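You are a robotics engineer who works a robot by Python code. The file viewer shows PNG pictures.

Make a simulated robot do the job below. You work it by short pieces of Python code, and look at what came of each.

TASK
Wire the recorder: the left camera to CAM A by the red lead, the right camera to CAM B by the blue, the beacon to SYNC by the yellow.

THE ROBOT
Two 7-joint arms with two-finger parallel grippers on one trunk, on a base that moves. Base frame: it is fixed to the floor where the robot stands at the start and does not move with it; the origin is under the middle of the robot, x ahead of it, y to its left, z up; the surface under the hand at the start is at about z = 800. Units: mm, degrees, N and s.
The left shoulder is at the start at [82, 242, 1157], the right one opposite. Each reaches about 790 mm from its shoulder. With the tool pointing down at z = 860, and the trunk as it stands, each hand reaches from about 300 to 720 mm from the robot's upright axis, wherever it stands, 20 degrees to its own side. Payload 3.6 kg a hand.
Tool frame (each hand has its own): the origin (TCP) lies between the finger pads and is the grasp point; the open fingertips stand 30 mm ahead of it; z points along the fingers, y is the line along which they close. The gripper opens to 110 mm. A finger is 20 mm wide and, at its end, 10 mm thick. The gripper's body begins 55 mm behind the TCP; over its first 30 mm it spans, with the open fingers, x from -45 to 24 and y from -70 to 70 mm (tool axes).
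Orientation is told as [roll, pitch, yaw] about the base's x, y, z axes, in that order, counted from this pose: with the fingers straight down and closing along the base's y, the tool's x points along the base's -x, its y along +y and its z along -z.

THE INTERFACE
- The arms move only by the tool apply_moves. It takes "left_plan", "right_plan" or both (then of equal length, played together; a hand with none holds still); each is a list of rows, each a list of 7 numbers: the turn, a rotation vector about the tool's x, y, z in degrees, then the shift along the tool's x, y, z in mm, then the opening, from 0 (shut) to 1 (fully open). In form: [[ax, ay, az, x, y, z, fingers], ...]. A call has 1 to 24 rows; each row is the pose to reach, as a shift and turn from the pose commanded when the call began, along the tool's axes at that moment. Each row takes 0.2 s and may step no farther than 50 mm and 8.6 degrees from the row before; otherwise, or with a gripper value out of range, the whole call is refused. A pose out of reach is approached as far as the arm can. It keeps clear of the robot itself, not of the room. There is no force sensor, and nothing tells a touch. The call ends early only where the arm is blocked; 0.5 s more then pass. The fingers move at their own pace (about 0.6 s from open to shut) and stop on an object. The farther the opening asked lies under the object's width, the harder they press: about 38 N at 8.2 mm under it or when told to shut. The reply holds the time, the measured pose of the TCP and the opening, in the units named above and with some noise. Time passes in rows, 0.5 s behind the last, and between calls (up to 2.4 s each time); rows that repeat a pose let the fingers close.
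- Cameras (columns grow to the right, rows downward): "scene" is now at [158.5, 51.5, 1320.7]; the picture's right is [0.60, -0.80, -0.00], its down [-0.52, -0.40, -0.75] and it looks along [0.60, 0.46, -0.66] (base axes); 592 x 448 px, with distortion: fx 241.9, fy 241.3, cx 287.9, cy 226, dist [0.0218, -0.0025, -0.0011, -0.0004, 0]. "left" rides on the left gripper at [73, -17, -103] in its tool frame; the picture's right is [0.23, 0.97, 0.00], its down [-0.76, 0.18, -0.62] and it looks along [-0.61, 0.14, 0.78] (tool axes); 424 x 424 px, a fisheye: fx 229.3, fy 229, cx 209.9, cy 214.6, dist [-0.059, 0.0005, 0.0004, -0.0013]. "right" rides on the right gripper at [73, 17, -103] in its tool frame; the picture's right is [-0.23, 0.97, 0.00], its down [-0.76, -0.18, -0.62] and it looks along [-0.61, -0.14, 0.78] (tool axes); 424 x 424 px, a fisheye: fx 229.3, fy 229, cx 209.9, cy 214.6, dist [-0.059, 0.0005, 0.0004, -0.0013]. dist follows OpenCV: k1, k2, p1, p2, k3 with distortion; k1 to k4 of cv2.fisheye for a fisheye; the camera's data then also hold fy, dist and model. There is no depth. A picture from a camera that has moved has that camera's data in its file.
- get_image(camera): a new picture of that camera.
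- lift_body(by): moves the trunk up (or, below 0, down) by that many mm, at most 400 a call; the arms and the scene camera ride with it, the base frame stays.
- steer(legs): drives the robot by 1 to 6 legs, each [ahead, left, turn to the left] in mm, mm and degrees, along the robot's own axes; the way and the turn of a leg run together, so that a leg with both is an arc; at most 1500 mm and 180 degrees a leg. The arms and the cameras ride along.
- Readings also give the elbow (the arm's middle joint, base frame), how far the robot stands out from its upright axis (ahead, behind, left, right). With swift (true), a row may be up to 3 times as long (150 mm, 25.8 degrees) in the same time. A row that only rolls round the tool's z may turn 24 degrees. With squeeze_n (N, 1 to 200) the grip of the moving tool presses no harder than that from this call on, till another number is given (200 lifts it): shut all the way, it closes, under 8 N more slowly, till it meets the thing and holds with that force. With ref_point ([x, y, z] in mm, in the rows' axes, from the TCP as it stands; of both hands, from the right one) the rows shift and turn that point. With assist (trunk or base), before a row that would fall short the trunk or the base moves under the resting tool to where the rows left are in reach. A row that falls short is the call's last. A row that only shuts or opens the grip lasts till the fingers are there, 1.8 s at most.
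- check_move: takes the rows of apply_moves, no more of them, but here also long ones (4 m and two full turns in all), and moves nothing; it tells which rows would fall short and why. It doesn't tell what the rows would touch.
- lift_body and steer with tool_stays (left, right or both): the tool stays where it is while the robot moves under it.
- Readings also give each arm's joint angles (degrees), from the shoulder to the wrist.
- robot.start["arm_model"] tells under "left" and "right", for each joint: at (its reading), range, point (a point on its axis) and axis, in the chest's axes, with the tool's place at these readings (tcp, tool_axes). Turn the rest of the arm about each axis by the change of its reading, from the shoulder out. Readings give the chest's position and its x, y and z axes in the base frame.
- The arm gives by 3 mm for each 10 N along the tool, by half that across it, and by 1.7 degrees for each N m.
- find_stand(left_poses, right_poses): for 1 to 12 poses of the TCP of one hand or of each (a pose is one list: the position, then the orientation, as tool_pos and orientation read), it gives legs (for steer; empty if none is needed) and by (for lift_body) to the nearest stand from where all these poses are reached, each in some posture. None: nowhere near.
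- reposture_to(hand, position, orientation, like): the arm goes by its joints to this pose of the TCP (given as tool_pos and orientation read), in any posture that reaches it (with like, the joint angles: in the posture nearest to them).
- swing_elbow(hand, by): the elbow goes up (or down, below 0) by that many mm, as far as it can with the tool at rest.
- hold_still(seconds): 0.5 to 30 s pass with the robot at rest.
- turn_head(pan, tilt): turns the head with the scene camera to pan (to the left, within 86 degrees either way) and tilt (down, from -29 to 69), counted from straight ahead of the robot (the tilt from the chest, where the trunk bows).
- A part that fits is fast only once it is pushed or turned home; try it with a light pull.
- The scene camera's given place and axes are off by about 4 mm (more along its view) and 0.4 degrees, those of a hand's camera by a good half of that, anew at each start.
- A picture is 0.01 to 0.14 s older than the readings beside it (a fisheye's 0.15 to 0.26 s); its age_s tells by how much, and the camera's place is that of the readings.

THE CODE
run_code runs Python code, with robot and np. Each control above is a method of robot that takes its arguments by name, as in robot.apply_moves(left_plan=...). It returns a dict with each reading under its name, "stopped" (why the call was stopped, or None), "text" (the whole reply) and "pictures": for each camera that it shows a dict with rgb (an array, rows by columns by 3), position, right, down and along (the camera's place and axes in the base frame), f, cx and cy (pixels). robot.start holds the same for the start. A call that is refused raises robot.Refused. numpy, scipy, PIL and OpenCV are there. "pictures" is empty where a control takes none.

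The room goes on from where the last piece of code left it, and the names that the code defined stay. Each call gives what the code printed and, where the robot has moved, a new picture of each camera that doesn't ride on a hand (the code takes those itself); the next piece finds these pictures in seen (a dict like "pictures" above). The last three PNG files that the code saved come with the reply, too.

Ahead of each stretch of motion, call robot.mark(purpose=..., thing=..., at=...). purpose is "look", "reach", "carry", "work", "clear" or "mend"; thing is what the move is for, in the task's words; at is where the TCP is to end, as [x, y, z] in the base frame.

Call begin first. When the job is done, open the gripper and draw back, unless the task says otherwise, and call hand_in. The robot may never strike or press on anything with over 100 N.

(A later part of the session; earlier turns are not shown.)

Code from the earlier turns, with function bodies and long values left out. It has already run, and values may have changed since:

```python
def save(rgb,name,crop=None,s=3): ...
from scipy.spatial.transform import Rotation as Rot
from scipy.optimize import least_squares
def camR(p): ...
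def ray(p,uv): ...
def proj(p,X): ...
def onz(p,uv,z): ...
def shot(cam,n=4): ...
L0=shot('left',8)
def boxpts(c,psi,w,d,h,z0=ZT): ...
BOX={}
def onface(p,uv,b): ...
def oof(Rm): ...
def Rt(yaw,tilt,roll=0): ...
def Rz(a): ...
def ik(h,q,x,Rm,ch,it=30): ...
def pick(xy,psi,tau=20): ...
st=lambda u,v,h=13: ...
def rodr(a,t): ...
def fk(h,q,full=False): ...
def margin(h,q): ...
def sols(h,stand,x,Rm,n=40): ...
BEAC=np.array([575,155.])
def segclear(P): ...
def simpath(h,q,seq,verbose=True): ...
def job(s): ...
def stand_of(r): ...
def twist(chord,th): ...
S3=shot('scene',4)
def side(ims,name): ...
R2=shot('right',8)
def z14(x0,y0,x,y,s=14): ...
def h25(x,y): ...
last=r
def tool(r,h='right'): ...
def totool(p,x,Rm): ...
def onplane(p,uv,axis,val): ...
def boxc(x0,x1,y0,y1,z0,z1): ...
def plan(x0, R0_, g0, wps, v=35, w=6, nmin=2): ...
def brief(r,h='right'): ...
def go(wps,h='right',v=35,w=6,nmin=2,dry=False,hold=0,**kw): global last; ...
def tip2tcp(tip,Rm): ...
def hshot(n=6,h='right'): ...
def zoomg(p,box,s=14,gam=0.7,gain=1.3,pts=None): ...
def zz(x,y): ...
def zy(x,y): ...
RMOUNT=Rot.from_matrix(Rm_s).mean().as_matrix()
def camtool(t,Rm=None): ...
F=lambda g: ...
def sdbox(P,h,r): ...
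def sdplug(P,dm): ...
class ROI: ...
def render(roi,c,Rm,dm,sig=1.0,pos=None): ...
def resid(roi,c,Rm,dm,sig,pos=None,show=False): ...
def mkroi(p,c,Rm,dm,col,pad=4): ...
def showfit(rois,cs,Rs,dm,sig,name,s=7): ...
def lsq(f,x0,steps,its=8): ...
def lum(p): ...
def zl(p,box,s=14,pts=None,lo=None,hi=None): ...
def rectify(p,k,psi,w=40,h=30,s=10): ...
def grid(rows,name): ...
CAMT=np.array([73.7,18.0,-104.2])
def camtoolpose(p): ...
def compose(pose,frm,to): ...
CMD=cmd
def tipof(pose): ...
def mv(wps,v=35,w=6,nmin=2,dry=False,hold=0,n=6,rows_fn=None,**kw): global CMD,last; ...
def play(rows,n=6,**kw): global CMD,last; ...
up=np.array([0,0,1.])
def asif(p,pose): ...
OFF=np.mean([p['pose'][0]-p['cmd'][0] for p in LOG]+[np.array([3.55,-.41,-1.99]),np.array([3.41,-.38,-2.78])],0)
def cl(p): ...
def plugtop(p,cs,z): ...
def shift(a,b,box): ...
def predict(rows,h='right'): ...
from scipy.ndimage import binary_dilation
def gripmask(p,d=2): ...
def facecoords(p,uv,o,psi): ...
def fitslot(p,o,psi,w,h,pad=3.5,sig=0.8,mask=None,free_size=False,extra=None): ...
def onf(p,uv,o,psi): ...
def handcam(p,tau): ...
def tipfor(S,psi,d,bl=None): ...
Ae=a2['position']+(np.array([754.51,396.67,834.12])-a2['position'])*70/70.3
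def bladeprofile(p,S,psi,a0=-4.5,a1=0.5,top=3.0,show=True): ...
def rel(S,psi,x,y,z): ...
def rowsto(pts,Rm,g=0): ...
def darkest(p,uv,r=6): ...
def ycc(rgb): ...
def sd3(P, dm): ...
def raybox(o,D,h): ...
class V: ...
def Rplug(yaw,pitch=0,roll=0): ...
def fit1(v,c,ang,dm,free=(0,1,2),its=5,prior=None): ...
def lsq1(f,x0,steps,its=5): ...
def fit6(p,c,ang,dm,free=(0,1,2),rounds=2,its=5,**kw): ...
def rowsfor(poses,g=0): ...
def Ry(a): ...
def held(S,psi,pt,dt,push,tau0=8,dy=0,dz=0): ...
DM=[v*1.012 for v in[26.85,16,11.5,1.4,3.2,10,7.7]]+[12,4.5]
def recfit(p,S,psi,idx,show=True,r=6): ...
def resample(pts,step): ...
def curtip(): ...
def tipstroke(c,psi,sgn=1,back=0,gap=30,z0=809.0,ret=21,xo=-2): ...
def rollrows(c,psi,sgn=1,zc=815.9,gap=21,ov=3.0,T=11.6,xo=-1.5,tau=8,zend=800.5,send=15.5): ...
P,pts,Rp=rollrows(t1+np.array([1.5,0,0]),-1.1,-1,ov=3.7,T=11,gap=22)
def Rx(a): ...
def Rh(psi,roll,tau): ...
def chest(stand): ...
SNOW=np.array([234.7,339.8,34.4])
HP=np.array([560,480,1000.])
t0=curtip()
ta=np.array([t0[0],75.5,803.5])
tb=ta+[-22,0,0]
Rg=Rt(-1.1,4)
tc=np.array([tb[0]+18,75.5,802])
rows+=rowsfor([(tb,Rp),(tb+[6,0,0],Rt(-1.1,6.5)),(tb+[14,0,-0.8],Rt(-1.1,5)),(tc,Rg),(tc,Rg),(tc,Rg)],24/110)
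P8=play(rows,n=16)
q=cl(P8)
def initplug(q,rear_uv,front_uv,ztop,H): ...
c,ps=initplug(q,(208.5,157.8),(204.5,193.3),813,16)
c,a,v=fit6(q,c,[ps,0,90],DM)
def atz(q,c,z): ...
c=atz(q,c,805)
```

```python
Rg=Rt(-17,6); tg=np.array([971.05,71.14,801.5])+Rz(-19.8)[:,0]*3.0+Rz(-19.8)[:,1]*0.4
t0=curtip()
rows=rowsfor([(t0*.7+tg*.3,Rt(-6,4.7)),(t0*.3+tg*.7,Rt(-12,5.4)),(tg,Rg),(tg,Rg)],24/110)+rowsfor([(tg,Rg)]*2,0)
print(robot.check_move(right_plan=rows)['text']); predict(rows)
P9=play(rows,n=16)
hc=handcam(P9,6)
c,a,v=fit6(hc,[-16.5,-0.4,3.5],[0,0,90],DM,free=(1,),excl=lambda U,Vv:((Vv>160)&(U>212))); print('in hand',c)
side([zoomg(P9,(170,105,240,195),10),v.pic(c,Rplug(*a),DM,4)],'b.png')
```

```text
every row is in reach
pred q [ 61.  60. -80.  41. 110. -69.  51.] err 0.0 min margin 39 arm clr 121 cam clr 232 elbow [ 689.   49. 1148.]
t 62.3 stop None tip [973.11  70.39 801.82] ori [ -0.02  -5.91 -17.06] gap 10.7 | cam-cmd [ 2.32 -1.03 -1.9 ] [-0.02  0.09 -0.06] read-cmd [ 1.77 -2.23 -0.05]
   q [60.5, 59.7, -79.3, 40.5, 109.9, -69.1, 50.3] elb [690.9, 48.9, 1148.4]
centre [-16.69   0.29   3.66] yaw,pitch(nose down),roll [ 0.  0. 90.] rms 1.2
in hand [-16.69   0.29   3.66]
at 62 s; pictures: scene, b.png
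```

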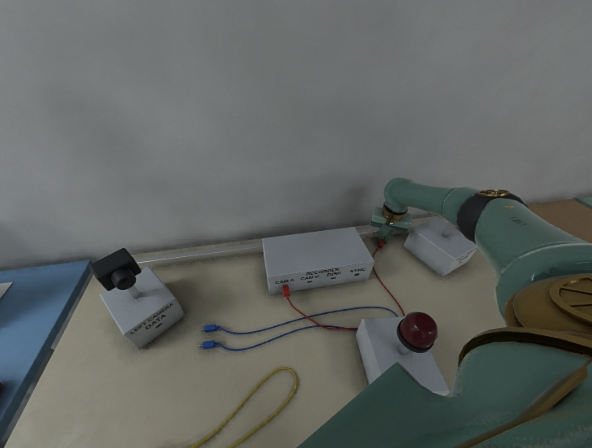

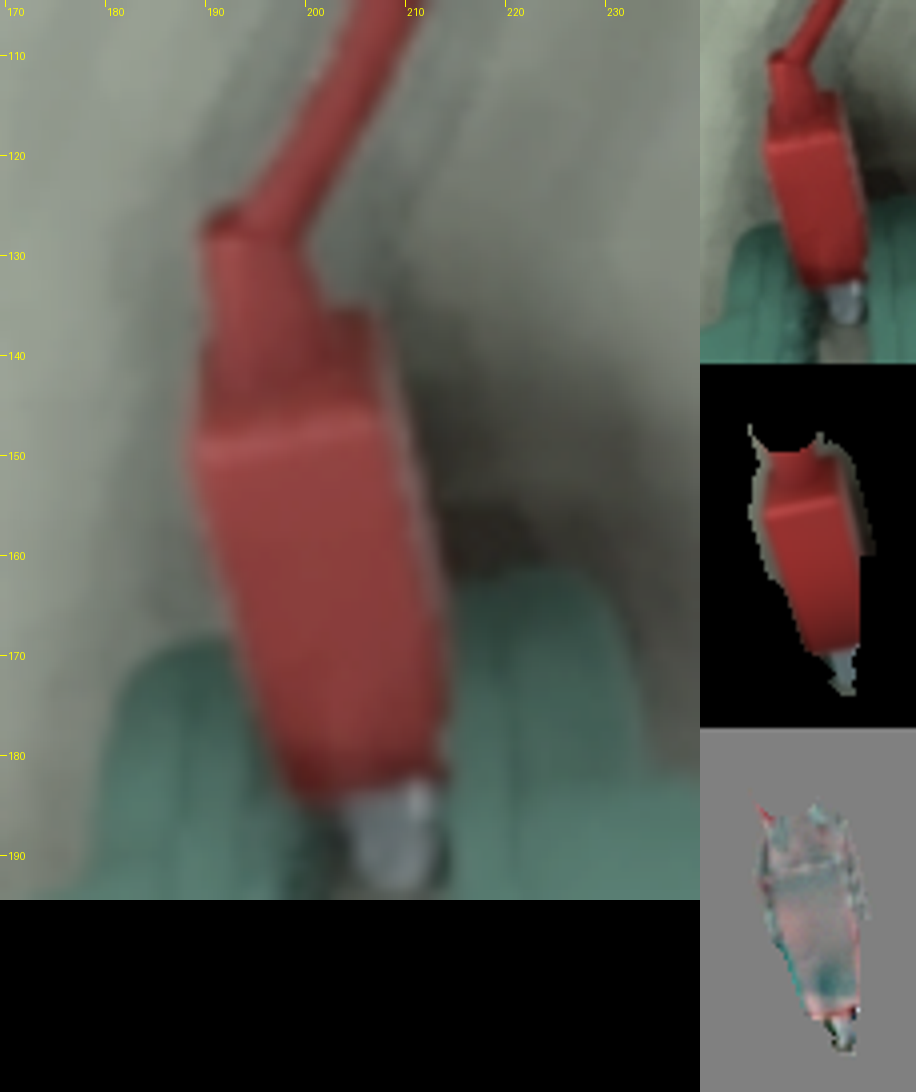

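```python
class Hand:
    def __init__(s,name,RM,CT,OFF_,cmd,g): s.n=name;s.RM=RM;s.CT=np.array(CT,float);s.OFF=np.array(OFF_,float);s.cmd=cmd;s.g=g;s.log=[]
    def campose(s,p): Rm=camR(p)@s.RM.T; return p['position']-Rm@s.CT,Rm
    def asif(s,p,pose):
        q=dict(p); q['position']=pose[0]+pose[1]@s.CT; q['right'],q['down'],q['along']=(pose[1]@s.RM).T; return q
    def cl(s,p): return s.asif(p,(p['cmd'][0]+p['OFF'],p['pose'][1]))
    def handcam(s,p,tau): return s.asif(p,(-Rt(0,tau)[:,2]*30,Rt(0,tau)))
    def tip(s): return tipof((s.cmd[0]+s.OFF,s.cmd[1]))
    def rows(s,poses,g=None):
        g=s.g if g is None else g/110.
        return [[*map(float,Rot.from_matrix(s.cmd[1].T@Rm).as_rotvec(degrees=True)),*map(float,s.cmd[1].T@(tip2tcp(p,Rm)-s.OFF-s.cmd[0])),float(g)] for p,Rm in poses]
    def path(s,wps,v=35,w=6,nmin=2,hold=0):
        rows=plan(s.cmd[0],s.cmd[1],s.g,[(tip2tcp(a[0],a[1])-s.OFF,a[1],a[2]/110.) for a in wps],v,w,nmin); return rows+[rows[-1]]*hold
    def look(s,n=16,quiet=False):
        p=shot(s.n,n); p['tool']=tool(last,s.n); a=s.campose(p); p['pose']=a;p['cmd']=s.cmd;p['OFF']=s.OFF.copy();p['gap']=last[s.n+'_finger_gap']; s.log.append(p)
        if not quiet:
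            print(s.n,'tip',s.tip(),'gap',p['gap'],'| cam-cmd',a[0]-s.cmd[0],'rot',Rot.from_matrix(a[1]@s.cmd[1].T).as_rotvec(degrees=True),'read-cmd',p['tool'][0]-s.cmd[0]); print('   q',last[s.n+'_joint angles'],'elb',last[s.n+'_elbow'])
        return p
    def predict(s,rows,q=None,ch=None):
        x0,R0_=s.cmd; ch=(np.array(last['chest position']),np.array(last['chest axes']).T) if ch is None else ch; q=np.array(last[s.n+'_joint angles']) if q is None else q; cl_=[];ms=[];cc=[];ee=[]
        for row in rows:
            x=x0+R0_@row[3:6]; Rm=R0_@Rot.from_rotvec(row[:3],degrees=True).as_matrix()
            q,e,a,P=ik(s.n,q,x,Rm,ch,6); cl_.append(segclear(P)); ms.append(margin(s.n,q)); ee.append(e)
            c=x+Rm@np.array([85,20*(1 if s.n=='right' else -1),-118.]); cc.append(np.linalg.norm(c-np.r_[BEAC,np.clip(c[2],900,985)])-36-32)
        print(s.n,len(rows),'rows; pred q',q.round(0),'err',round(max(ee),1),'min margin',round(min(ms)),'arm clr',round(min(cl_)),'cam clr',round(min(cc)),'elbow',P[3].round(0))
def run(right=None,left=None,dry=False,n=16,**kw):
    global last
    N=max(len(right or []),len(left or [])); pl={}
    for H,rows in((HR,right),(HL,left)):
        if rows: pl[H.n+'_plan']=rows+[rows[-1]]*(N-len(rows))
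    if dry:
        for H in(HR,HL):
            if H.n+'_plan' in pl: H.predict(pl[H.n+'_plan'])
        print(robot.check_move(**pl)['text']); return
    last=robot.apply_moves(**pl,**kw); out=[]
    print('t',last['t'],'stop',last['stopped'],[l for l in last['text'].split('\n') if l.split(':')[0] not in last])
    for H in(HR,HL):
        if H.n+'_plan' in pl:
            r_=pl[H.n+'_plan'][-1]; H.g=r_[6]; H.cmd=(H.cmd[0]+H.cmd[1]@np.array(r_[3:6]),H.cmd[1]@Rot.from_rotvec(r_[:3],degrees=True).as_matrix()); out.append(H.look(n))
    return out[0] if len(out)==1 else out
HR=Hand('right',RMOUNT,CAMT,OFF,CMD,0.)
Ln=shot('left',8)
RML=Rot.from_matrix([camR(totool(L0,*tool(robot.start,'left'))),camR(totool(Ln,*tool(last,'left')))]).mean().as_matrix(); print(RML.T*1000)
HL=Hand('left',RML,[73.7,-17,-104.2],[0,0,0],tool(last,'left'),1.)
c=HL.asif(L0,(np.zeros(3),np.eye(3))); print(proj(c,F(110)))
side([zoomg(L0,(105,142,145,192),16,pts=proj(c,F(110))),zoomg(L0,(270,175,310,225),16,pts=proj(c,F(110)))],'a.png')
HP=np.array([615,500,985.]); psiH=45
RG=Rh(psiH,45,6); tG=HP-Rz(psiH)@Rx(45)@np.array([-16.7,0.3,3.7])
W=[([968,73,835],Rg,0),([875,112,900],Rh(-2,8,6),0),([775,220,945],Rh(15,22,6),0),([690,385,980],Rh(35,37,6),0),(tG,RG,0)]
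rowsR=HR.path(W,v=36,hold=1); run(right=rowsR,dry=True)
```

```text
[[ 225.3   974.29   -1.57]
 [-763.21  175.48 -621.86]
 [-605.6   141.31  783.12]]
[[131.07 151.26]
 [129.51 177.04]
 [288.27 183.34]
 [277.96 205.37]]
right 23 rows; pred q [ 69.  51. -77. 112. 117. -61.  58.] err 0.0 min margin 23 arm clr 120 cam clr 77 elbow [ 710.  100. 1155.]
every row is in reach
at 62 s; pictures: scene, a.png
```

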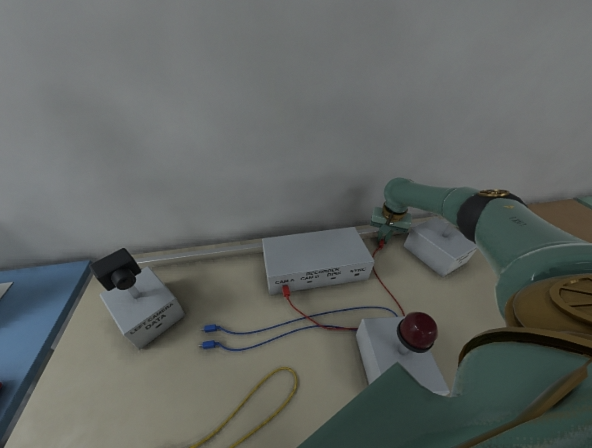

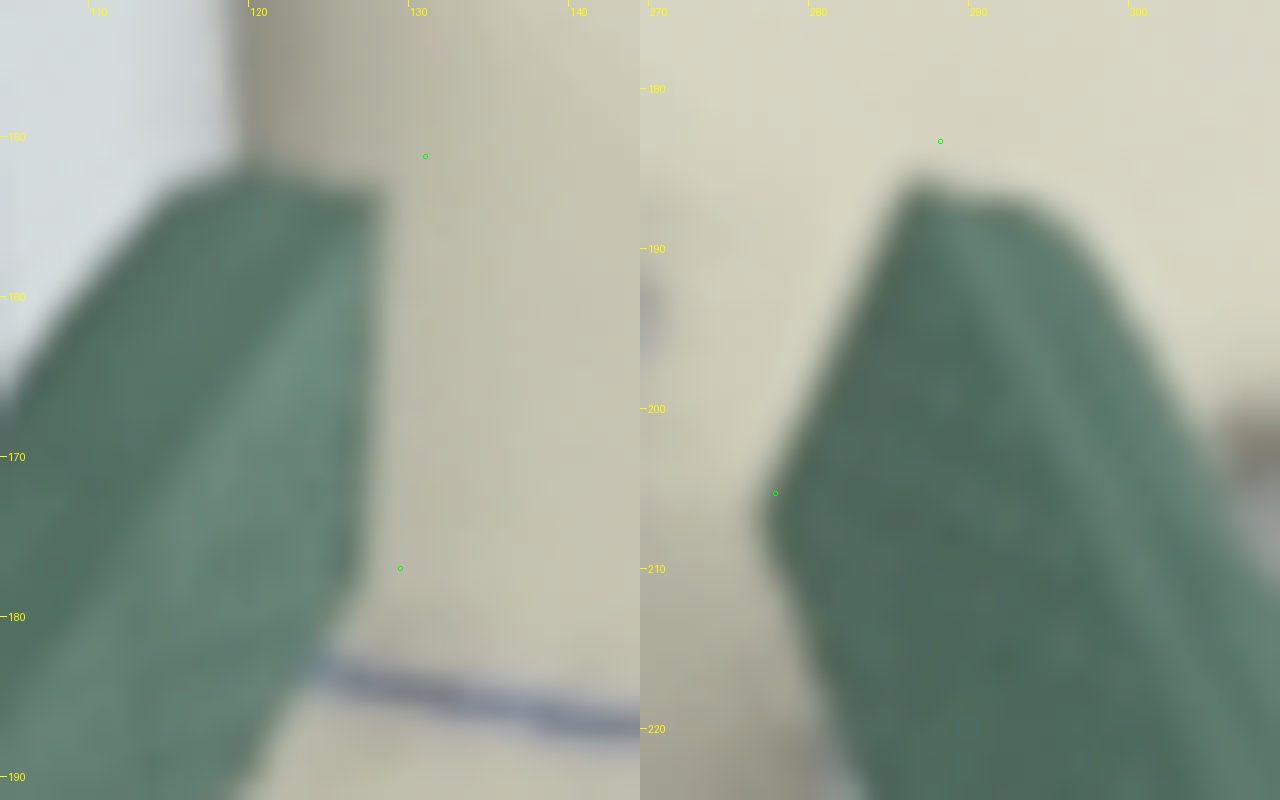

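```python
def solveCT(H,p,obs):
    def f(t):
        old=H.CT; H.CT=t; c=H.asif(p,(np.zeros(3),np.eye(3))); H.CT=old; return (proj(c,F(110))-np.array(obs)).ravel()
    r=least_squares(f,H.CT); return r.x,r.fun
a,ra=solveCT(HR,R2,[(130.2,183.6),(140.1,204.6),(287.0,150.7),(288.9,177.0)]); b,rb=solveCT(HL,L0,[(128.6,153.0),(127.3,178.0),(286.2,184.8),(276.4,206.6)])
print(a,ra,b,rb); HL.CT=b+(HR.CT-a)*[1,0,1]; print(HL.CT)
RR=Rh(psiH,-45,8); CR=np.array([8.5,0,7.]); tR=HP-Rz(psiH)@Rx(-45)@CR
pre=tip2tcp(tR-RR[:,2]*190,RR); print(pre,oof(RR))
q,e,an,P_=ik('left',[80,28,-95,120,-145,58,-80],tip2tcp(tR,RR),RR,chest(SNOW)); print(q,e,P_[3])
q,e,an,P_=ik('left',q,pre,RR,chest(SNOW)); print(q,e,P_[3])
```

```text
[  73.59   18.12 -104.11] [-0.19 -0.3   0.31  0.65  0.05  0.08 -0.15 -0.4 ] [  74.64  -15.61 -103.39] [ 0.06 -0.26  0.    0.46  0.21 -0.22 -0.28  0.04]
[  74.76  -15.61 -103.49]
[ 481.91  577.77 1134.1 ] [-45.28  -5.65  50.68]
[  78.77   24.79  -95.62  119.22 -150.84   55.67  -74.01] 4.68096149347747e-13 [ 320.23  816.45 1160.84]
[  96.01   52.75  -85.69  144.   -123.94   60.32  -82.87] 5.93894762295086 [ 191.13  881.06 1252.73]
at 62 s; pictures: none, as the robot has not moved
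```

```python
pre=np.array([560,590,1115.]); Rpre=Rh(45,-38,8)
q,e,an,P_=ik('left',[80,28,-95,120,-145,58,-80],pre,Rpre,chest(SNOW)); print(q,e,P_[3],margin('left',q))
robot.mark(purpose="reach",thing="red lead's second plug (left hand, for the hand-over)",at=[594,510,1002])
last=robot.reposture_to(hand='left',position=list(map(float,pre)),orientation=list(map(float,oof(Rpre))),like=list(map(float,q))); brief(last,'left'); brief(last,'right')
HL.cmd=(pre.copy(),Rpre.copy()); p=HL.look(4); p=HR.look(4)
```

```text
[  97.1    39.71  -88.73  126.29 -120.38   64.57  -92.9 ] 1.556721137788958e-13 [ 259.92  862.94 1256.49] 17.710552984585092
t 69.0 stop None pos [560.6, 591.1, 1112.6] [-38.4, -6.3, 49.9] gap 110.0 q [96.4, 39.6, -88.4, 125.9, -120.5, 64.7, -93.6] elb [258.8, 860.7, 1258.1]
t 69.0 stop None pos [969.3, 70.1, 833.1] [0.0, -6.0, -17.0] gap 10.7 q [61.2, 59.2, -81.5, 39.6, 111.2, -68.2, 49.5] elb [687.5, 49.3, 1150.8]
left tip [ 575.89  580.02 1091.59] gap 110.0 | cam-cmd [ 2.7   1.06 -0.03] rot [ 0.02 -0.08  0.06] read-cmd [ 0.6  1.1 -2.4]
   q [96.4, 39.6, -88.4, 125.9, -120.5, 64.7, -93.6] elb [258.8, 860.7, 1258.1]
right tip [974.01  70.5  801.5 ] gap 10.7 | cam-cmd [ 2.09 -0.9  -2.23] rot [ 0.02  0.11 -0.06] read-cmd [ 1.47 -2.23 -0.45]
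   q [61.2, 59.2, -81.5, 39.6, 111.2, -68.2, 49.5] elb [687.5, 49.3, 1150.8]
at 69 s; pictures: scene
```

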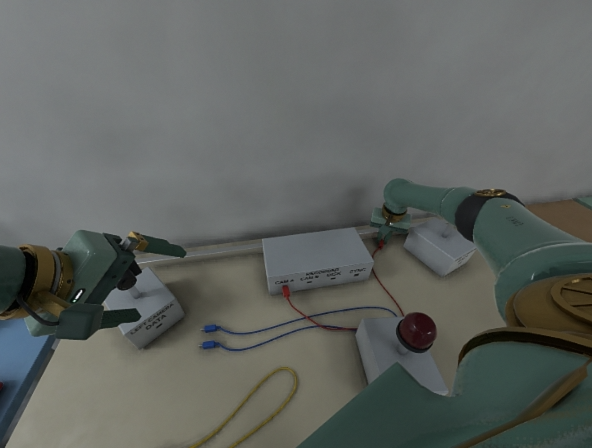

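```python
OFF_old=HR.OFF.copy(); HR.OFF=np.array([0.6,-1.5,-0.2]); Ae=Ae+HR.OFF-OFF_old; print(Ae)
W=[([965,73,837],Rg,0),([875,112,900],Rh(-2,8,6),0),([775,220,945],Rh(15,22,6),0),([690,385,980],Rh(35,37,6),0),(tG,RG,0)]
rowsR=HR.path(W,v=37,hold=2)
rl=HL.path([(tR-RR[:,2]*45,RR,30)],v=14,hold=2); rowsL=[[0,0,0,0,0,0,1.0]]*(len(rowsR)-len(rl))+rl
run(right=rowsR,left=rowsL,dry=True)
robot.mark(purpose="carry",thing="red lead's second plug to the hand-over",at=[float(v) for v in tip2tcp(tG,RG).round()])
pr,pl=run(right=rowsR,left=rowsL)
save(pl['rgb'],'a.png',s=2); save(pr['rgb'],'b.png',s=2)
```

```text
[751.4  396.04 836.65]
right 23 rows; pred q [ 70.  50. -79. 111. 117. -59.  56.] err 0.0 min margin 24 arm clr 124 cam clr 77 elbow [ 711.  101. 1160.]
left 23 rows; pred q [  81.   31.  -93.  126. -147.   58.  -76.] err 0.0 min margin 17 arm clr 405 cam clr 315 elbow [ 293.  835. 1180.]
every row is in reach
t 73.8 stop None []
right tip [625.11 513.51 982.17] gap 10.7 | cam-cmd [ 2.1  -0.1  -2.41] rot [-0.08  0.14 -0.02] read-cmd [ 0.69 -1.67 -0.77]
   q [68.8, 51.1, -77.6, 112.0, 116.8, -60.3, 56.9] elb [711.3, 97.9, 1158.1]
left tip [ 585.78  508.34 1011.56] gap 29.5 | cam-cmd [2.55 1.9  0.11] rot [ 0.08 -0.05  0.02] read-cmd [-0.07  1.16 -1.27]
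   q [81.4, 30.9, -92.9, 126.8, -147.4, 58.7, -76.2] elb [294.2, 836.7, 1174.3]
at 74 s; pictures: scene, a.png, b.png
```

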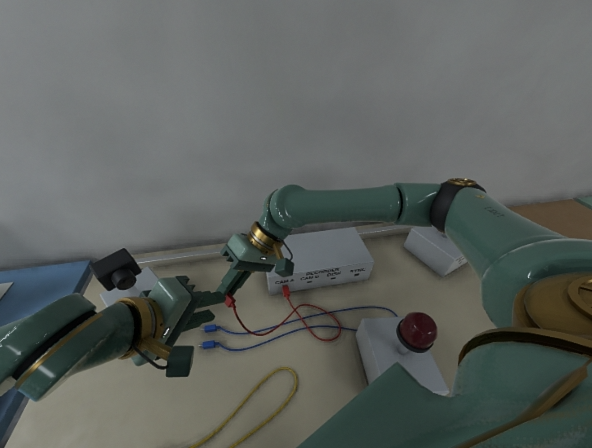

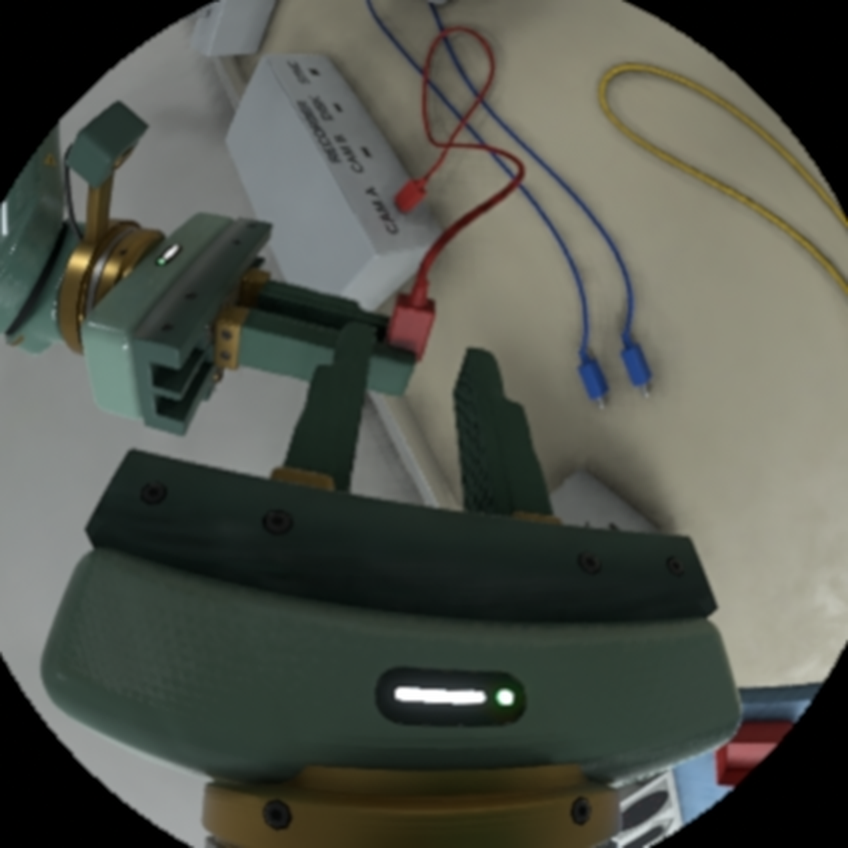

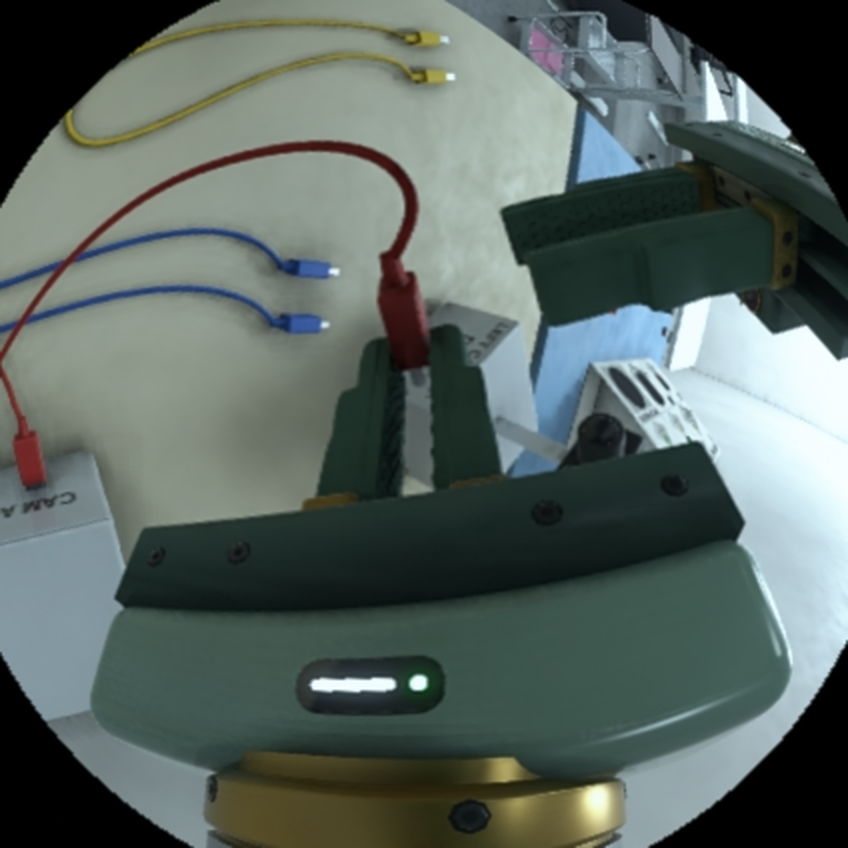

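```python
HL.OFF=np.array([0.3,1.1,-1.8]); pl['OFF']=HL.OFF.copy()
RRf=Rz(psiH)@Rx(-45)     # receiver's level frame
def toframe(q,o,Rm): return totool(q,o,Rm)
hcL=HL.handcam(pl,8); hcR=HR.handcam(pr,6)
cR,aR,v1=fit6(hcR,[-16.7,0.3,3.7],[0,0,90],DM,free=(0,1),excl=lambda U,Vv:((Vv>160)&(U>212)))
exp=RRf.T@(HR.tip()+Rz(psiH)@Rx(45)@cR-HL.tip()); print('expected in left frame',exp)
cL,aL,v2=fit6(hcL,exp,[0,0,0],DM,free=(0,1))
side([zoomg(pl,(175,135,235,205),10,pts=proj(hcL,exp+boxc(-13.6,13.6,-8,8,-5.6,5.6))),v2.pic(cL,Rplug(*aL),DM,4),v1.pic(cR,Rplug(*aR),DM,4)],'a.png')
```

```text
centre [-16.83  -0.11   3.53] yaw,pitch(nose down),roll [-2.1  0.9 90. ] rms 1.58
expected in left frame [ 13.65  -1.5  -37.09]
centre [ 12.27  -1.34 -38.1 ] yaw,pitch(nose down),roll [-0.3  5.9  0. ] rms 1.97
at 74 s; pictures: a.png
```

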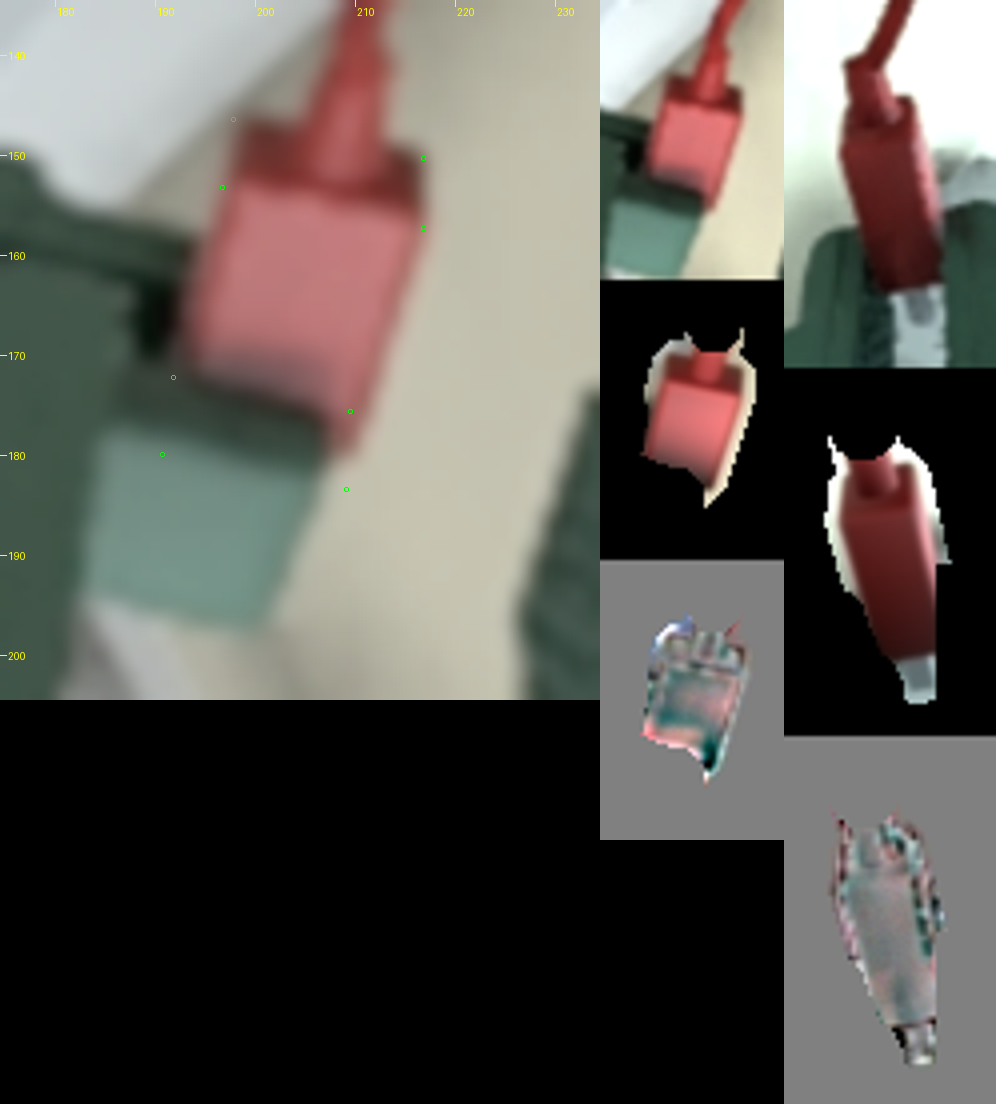

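```python
tR2=HL.tip()+RRf@(np.array([13.0,-1.4,-37.5])-CR)
rows=HL.path([(tR2,RR,28)],v=12); rows+=HL.rows([(tR2,RR)],28)+HL.rows([(tR2,RR)]*2,0)
run(left=rows,dry=True)
robot.mark(purpose="reach",thing="red lead's second plug (left hand takes it)",at=[float(v) for v in tip2tcp(tR2,RR).round()])
pl=run(left=rows); pr=HR.look()
side([zoomg(pl,(170,135,250,225),9),zoomg(pr,(170,105,260,205),8)],'a.png')
```

```text
left 8 rows; pred q [  78.   25.  -95.  119. -151.   57.  -75.] err 0.0 min margin 13 arm clr 370 cam clr 279 elbow [ 318.  814. 1157.]
every row is in reach
t 76.0 stop None []
left tip [612.21 489.67 979.28] gap 15.7 | cam-cmd [ 4.12 -0.36 -0.34] rot [-0.08  0.15  0.07] read-cmd [ 1.29 -0.18 -0.29]
   q [77.7, 24.5, -94.3, 119.0, -150.7, 56.9, -75.7] elb [319.3, 813.3, 1157.0]
right tip [625.11 513.51 982.17] gap 10.7 | cam-cmd [ 2.16 -0.15 -2.45] rot [-0.11  0.12 -0.04] read-cmd [ 0.99 -1.67 -0.87]
   q [68.8, 51.1, -77.6, 112.0, 116.8, -60.3, 56.9] elb [711.3, 97.9, 1158.1]
at 76 s; pictures: scene, a.png
```

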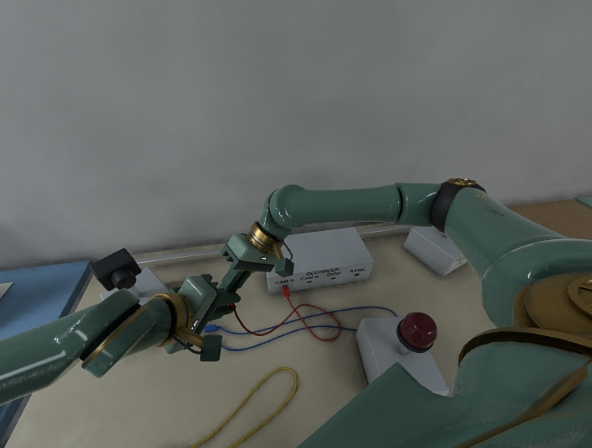

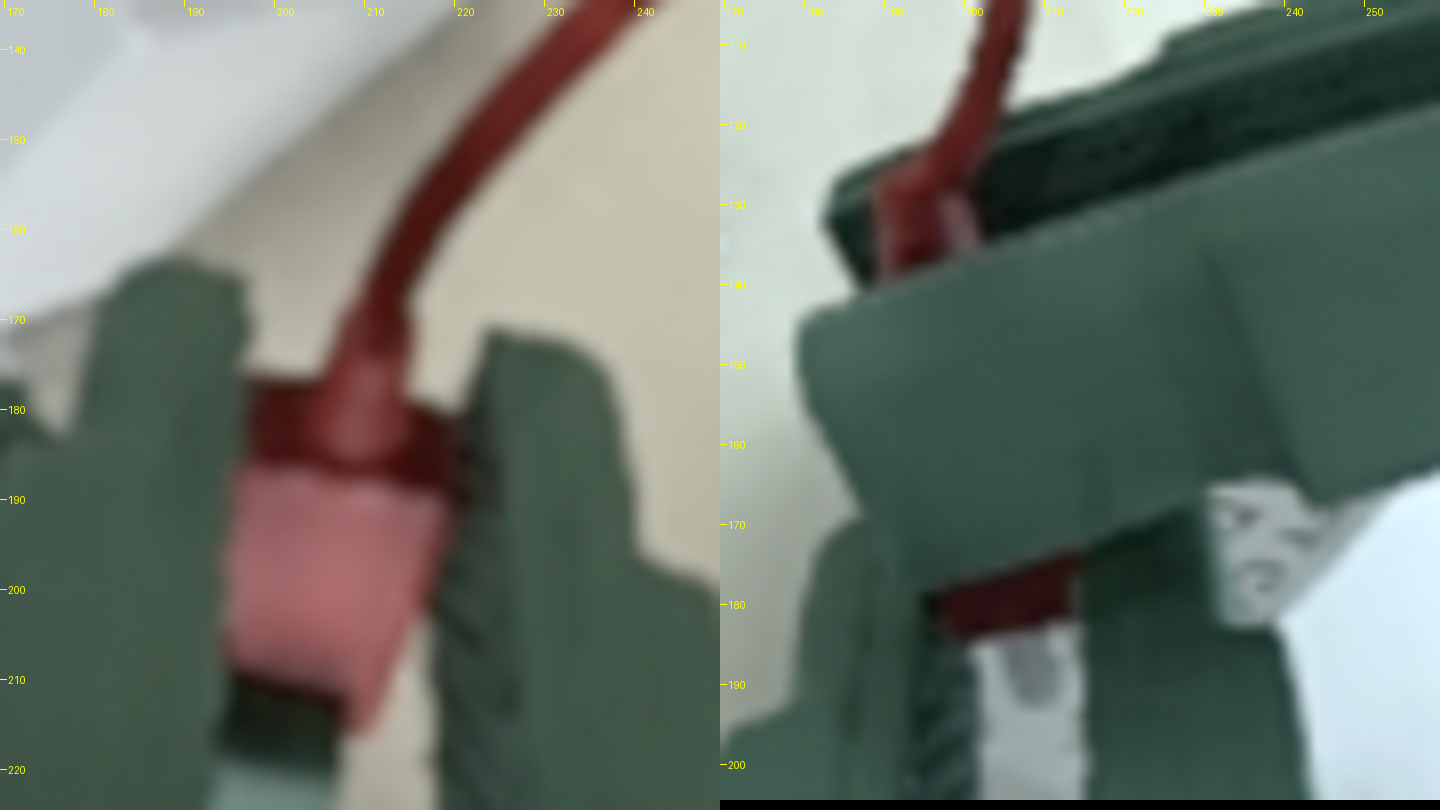

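```python
hcR=HR.handcam(pr,6); print([onz(hcR,a,z).round(1) for a,z in[((179.2,149),19),((186,167),19),((182.5,131),-7)]])
HOV=(pl,pr)
def fitbox(p,ob,x0,z0):
    def f(x):
        P=boxpts(x[:2],np.radians(x[2]),*x[3:],z0=z0); return np.concatenate([proj(p,P[n])-uv for n,uv in ob.items()])
    r=least_squares(f,x0); return r.x,np.abs(r.fun).max()
bl,e=fitbox(S3,dict(FLb=h25(352,873),FRb=h25(463,789),FLt=h25(313,835),FRt=h25(443,747),BLt=h25(250,737)),BOX['lc'],802); print(bl,e)
br,e=fitbox(S3,dict(FLb=h25(676,737),FRb=h25(922,699),FLt=h25(672,691),FRt=h25(935,653),BLt=h25(656,598),BRt=h25(889,567)),BOX['rec'],802); print(br,e)
sA=onface(S3,h25(713,714),br); sL=onface(S3,h25(398,814),bl); print(sA,sL)
Le=sL+(np.array([751.4,396,835.4])-sA); Le[2]=835.4; print(Le)
psiL=50.; RL=Rt(psiL,8); nL=Rz(psiL)[:,0]
tRr=HR.tip(); 
rowsR=HR.rows([(tRr,RG)],30)+HR.rows([(tRr-RG[:,2]*d,RG) for d in(6,24,50,76,96,104)],30)
W=[([570,540,950],Rh(47,-30,8),0),([550,600,895],Rh(49,-10,8),0),(Le-nL*75+up*8,RL,0)]
rowsL=[[0,0,0,0,0,0,0.]]*3+HL.path(W,v=28,hold=2)
run(right=rowsR,left=rowsL,dry=True)
```

```text
[array([-35.7,  -7.9,  19. ]), array([-23.8,  -7.6,  19. ]), array([-35.1,  -8.4,  -7. ])]
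[631.16 698.54  50.59 116.75 147.59  81.19] 1.00892951997659
[779.89 298.57  12.96 297.14 142.28  85.84] 0.9108455320388202
[756.41 400.66 835.91] [630.08 699.42 835.29]
[625.07 694.76 835.4 ]
right 16 rows; pred q [ 75.  62. -73. 113. 135. -72.  53.] err 0.0 min margin 29 arm clr 121 cam clr 187 elbow [ 702.   47. 1199.]
left 16 rows; pred q [  86.   15. -113.   93. -133.   79. -101.] err 0.0 min margin 13 arm clr 370 cam clr 279 elbow [ 363.  787. 1188.]
every row is in reach
at 76 s; pictures: scene
```

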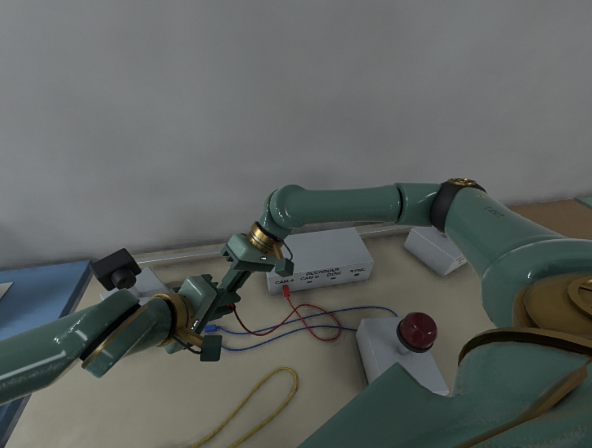

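```python
robot.mark(purpose="carry",thing="red lead's second plug to the left camera",at=[603,668,858])
pr,B1=run(right=rowsR,left=rowsL)
save(B1['rgb'],'a.png',s=2.5); side([zoomg(B1,(175,155,245,255),10),zl(B1,(175,155,245,255),10)],'b.png')
save(shot('scene',4)['rgb'],'c.png',(60,170,460,448),3)
```

```text
t 79.6 stop None []
right tip [ 669.14  454.11 1055.31] gap 29.8 | cam-cmd [ 1.48 -0.95 -2.38] rot [-0.17  0.08 -0.09] read-cmd [ 0.56 -0.87  0.6 ]
   q [75.2, 62.5, -72.2, 113.6, 134.6, -72.0, 53.6] elb [699.4, 43.6, 1197.3]
left tip [576.87 637.31 843.4 ] gap 15.7 | cam-cmd [2.49 1.12 0.05] rot [-0.12 -0.12 -0.07] read-cmd [ 0.92  0.49 -0.21]
   q [86.7, 15.1, -113.5, 93.5, -131.8, 78.3, -100.7] elb [358.9, 786.1, 1189.9]
at 80 s; pictures: scene, a.png, b.png, c.png
```

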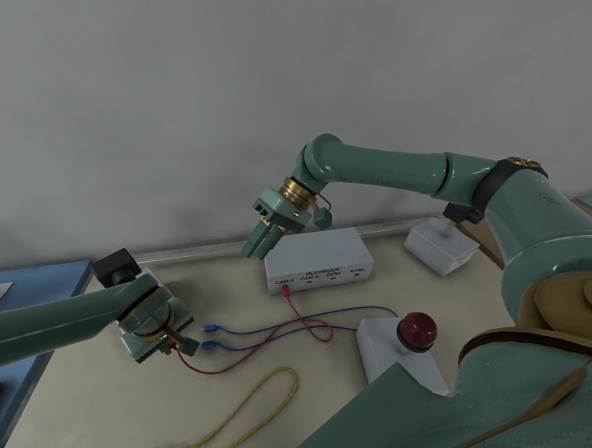

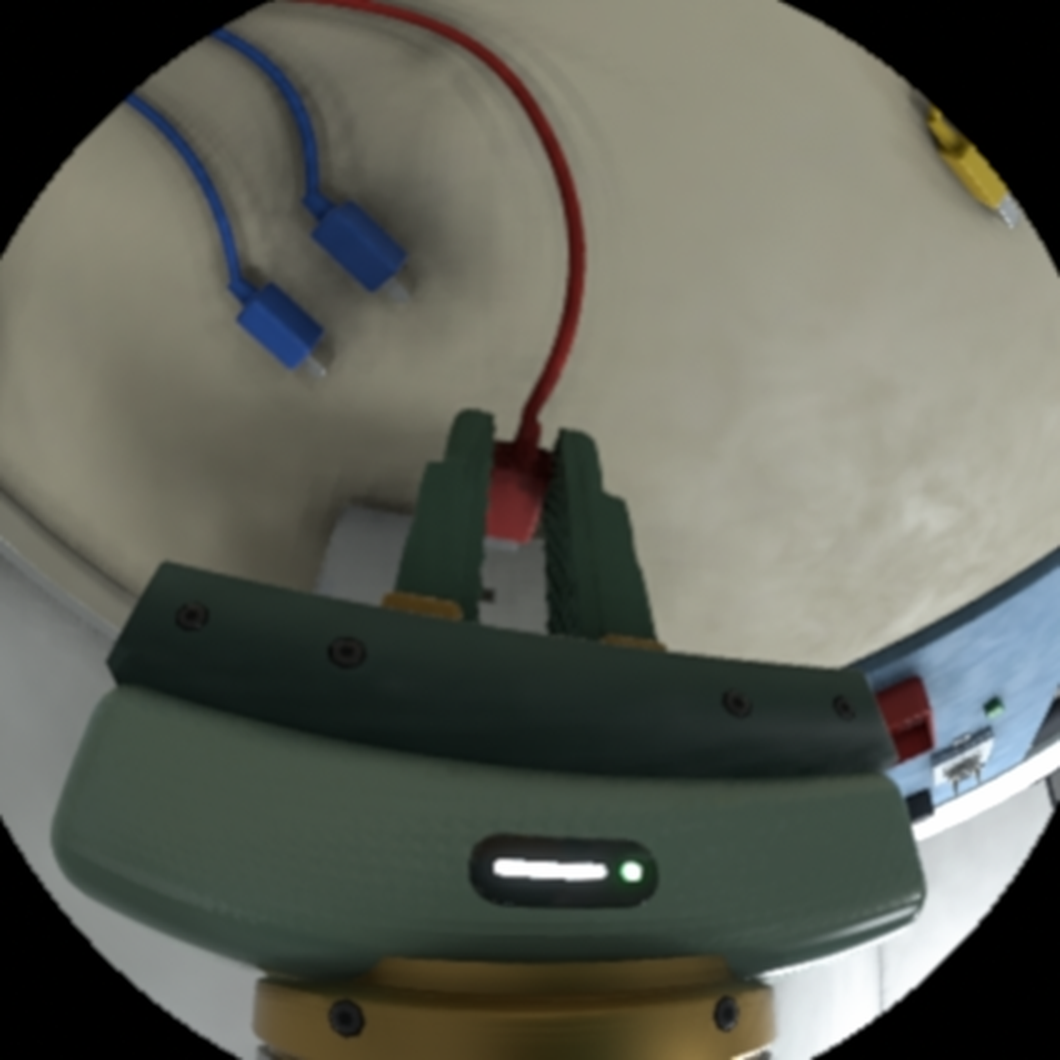

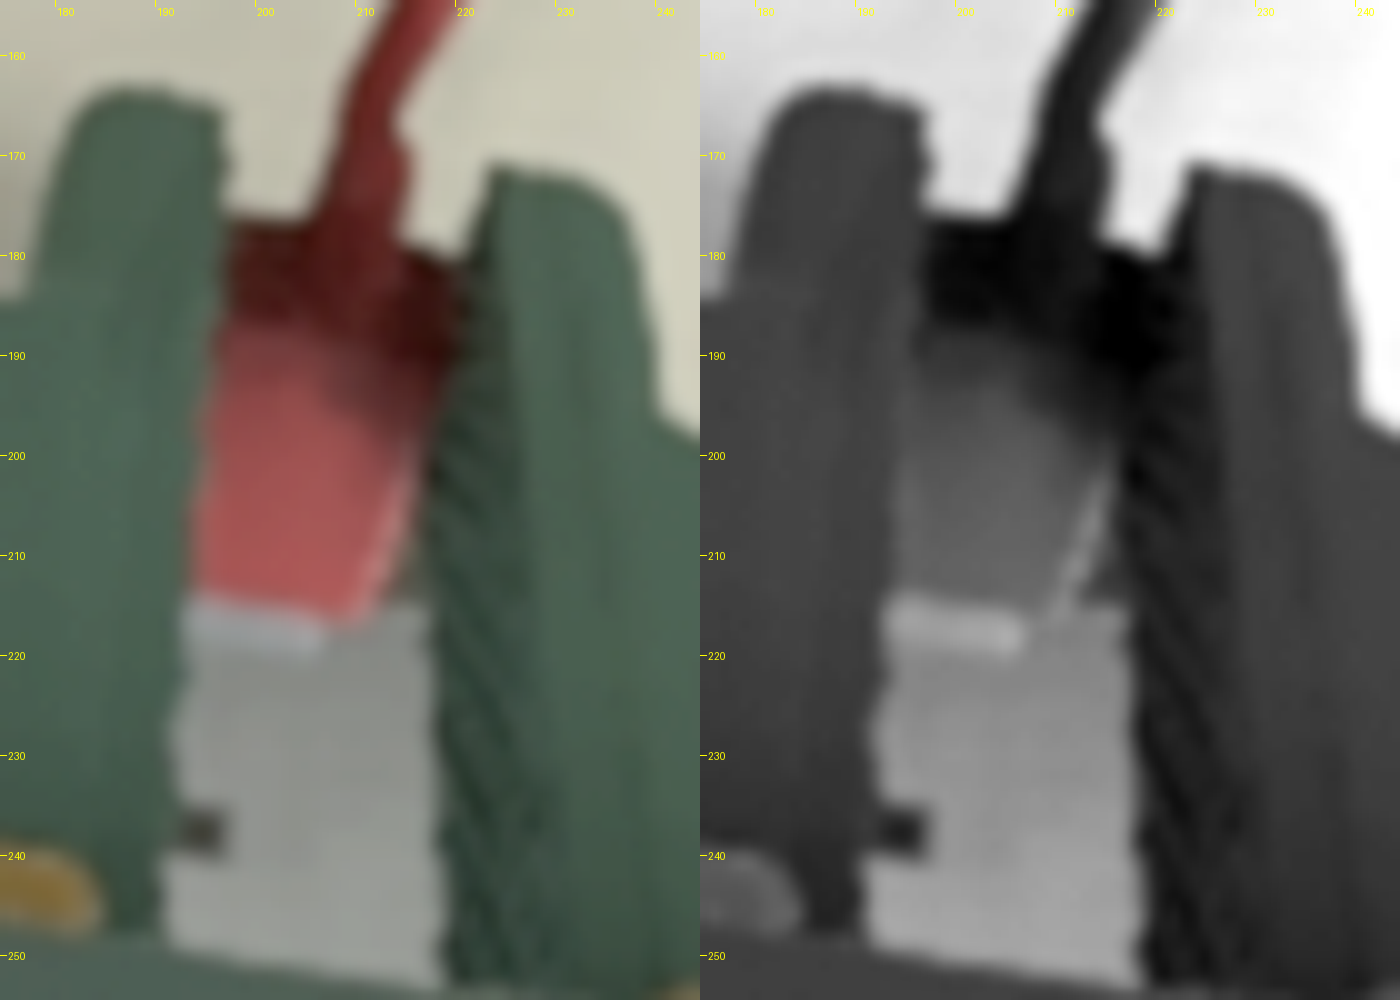

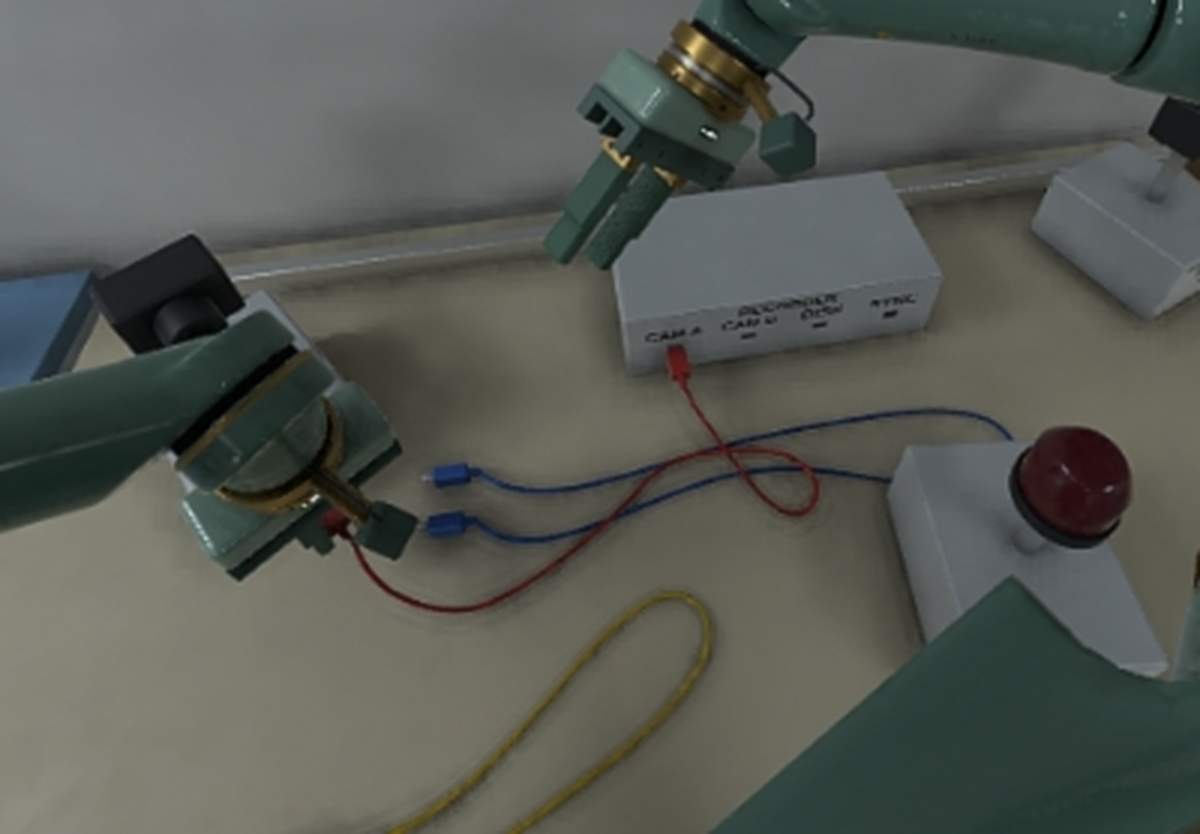

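```python
def gripmask(p,d=2):
    im=p['rgb'].astype(float); r,g,b=im[...,0],im[...,1],im[...,2]
    m=((g-r)/(g+1)>0.2)&(g>b-1)&(g<125)&(g>24)
    m|=(r-g>14)|((r-b>25)&(g<110)&(r-g>5))|((b-g>25))
    return binary_dilation(m,iterations=d) if d else m
hc=HL.handcam(B1,8)
print('shift since hand-over',shift(HOV[0],B1,(197,172,204,182)))
for pit in(0,4):
    c,a,v=fit6(hc,[8.5,0,7],[0,pit,0],DM,free=(1,)); print('blade tip',c+Rplug(*a)@[DM[0]/2+DM[6],0,0])
q=HL.cl(B1); M=gripmask(B1,1)
o=onf(q,(189.5,236.6),Le,psiL); c_,x,rms,k=fitslot(q,o,psiL,13.5,6,mask=M); print(c_,Rz(psiL).T@(c_-Le),proj(q,c_),x,rms)
side([v.pic(c,Rplug(*a),DM,5),zoomg(B1,(115,190,225,255),9)],'a.png')
```

```text
shift since hand-over (array([-0.15, -0.06], dtype=float32), 0.997874411984906)
centre [11.68  0.56  4.18] yaw,pitch(nose down),roll [0.  0.9 0. ] rms 1.94
blade tip [33.06  0.56  3.83]
centre [10.21  0.19  5.96] yaw,pitch(nose down),roll [0.  2.9 0. ] rms 1.94
blade tip [31.56  0.19  4.89]
[625.24 694.62 834.7 ] [-0.   -0.22 -0.7 ] [190.11 236.9 ] [1.02] 6.521936353227276
at 80 s; pictures: a.png
```

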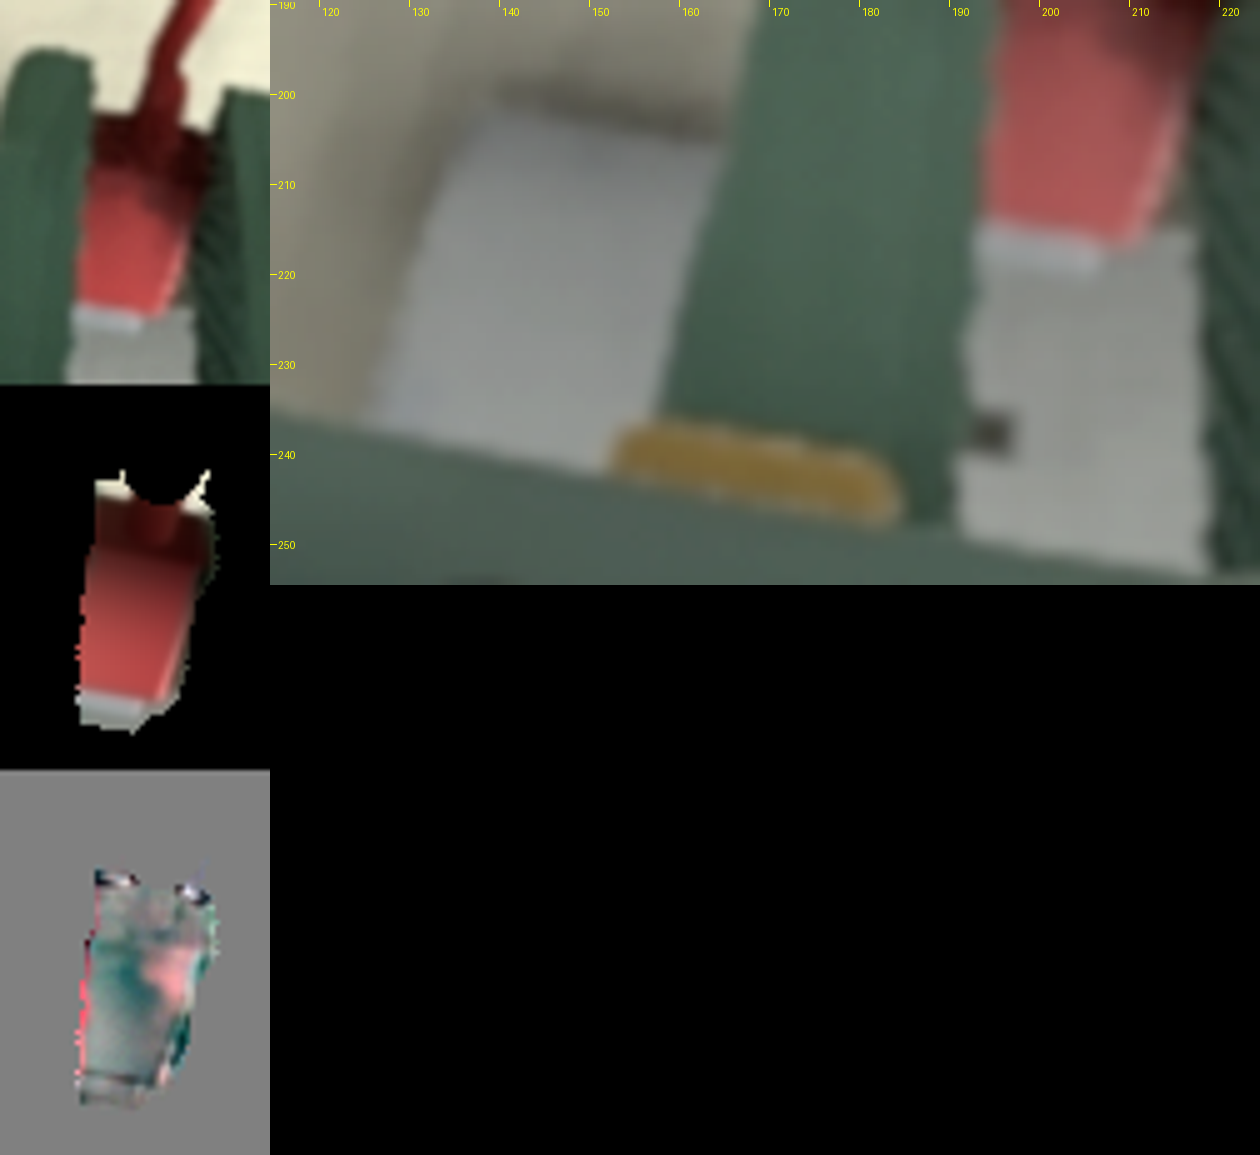

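```python
E=np.array([onz(q,a,835.4-33.7) for a in[(142,201.4),(163,205.2),(215,214.5)]]); print(E,np.degrees(np.arctan2(*(E[2]-E[0])[[1,0]]))-90,(E-Le)@nL)
def bladeray(H,p,tau,pts):
    hc=H.handcam(p,tau); return hc,[ray(hc,a) for a in pts]
hc=HL.handcam(B1,11)
for z in(8,9,10): print(z,onz(hc,(200,218.9),z).round(2),onz(hc,(206.6,219.0),z).round(2))
```

```text
[[665.53 659.07 801.7 ]
 [648.45 673.4  801.7 ]
 [606.82 708.08 801.7 ]] 50.14914969550364 [-1.34 -1.34 -1.54]
8 [31.79  1.89  8.  ] [30.57  6.66  8.  ]
9 [30.59  1.73  9.  ] [29.38  6.46  9.  ]
10 [29.39  1.57 10.  ] [28.19  6.26 10.  ]
at 80 s; pictures: none, as the robot has not moved
```

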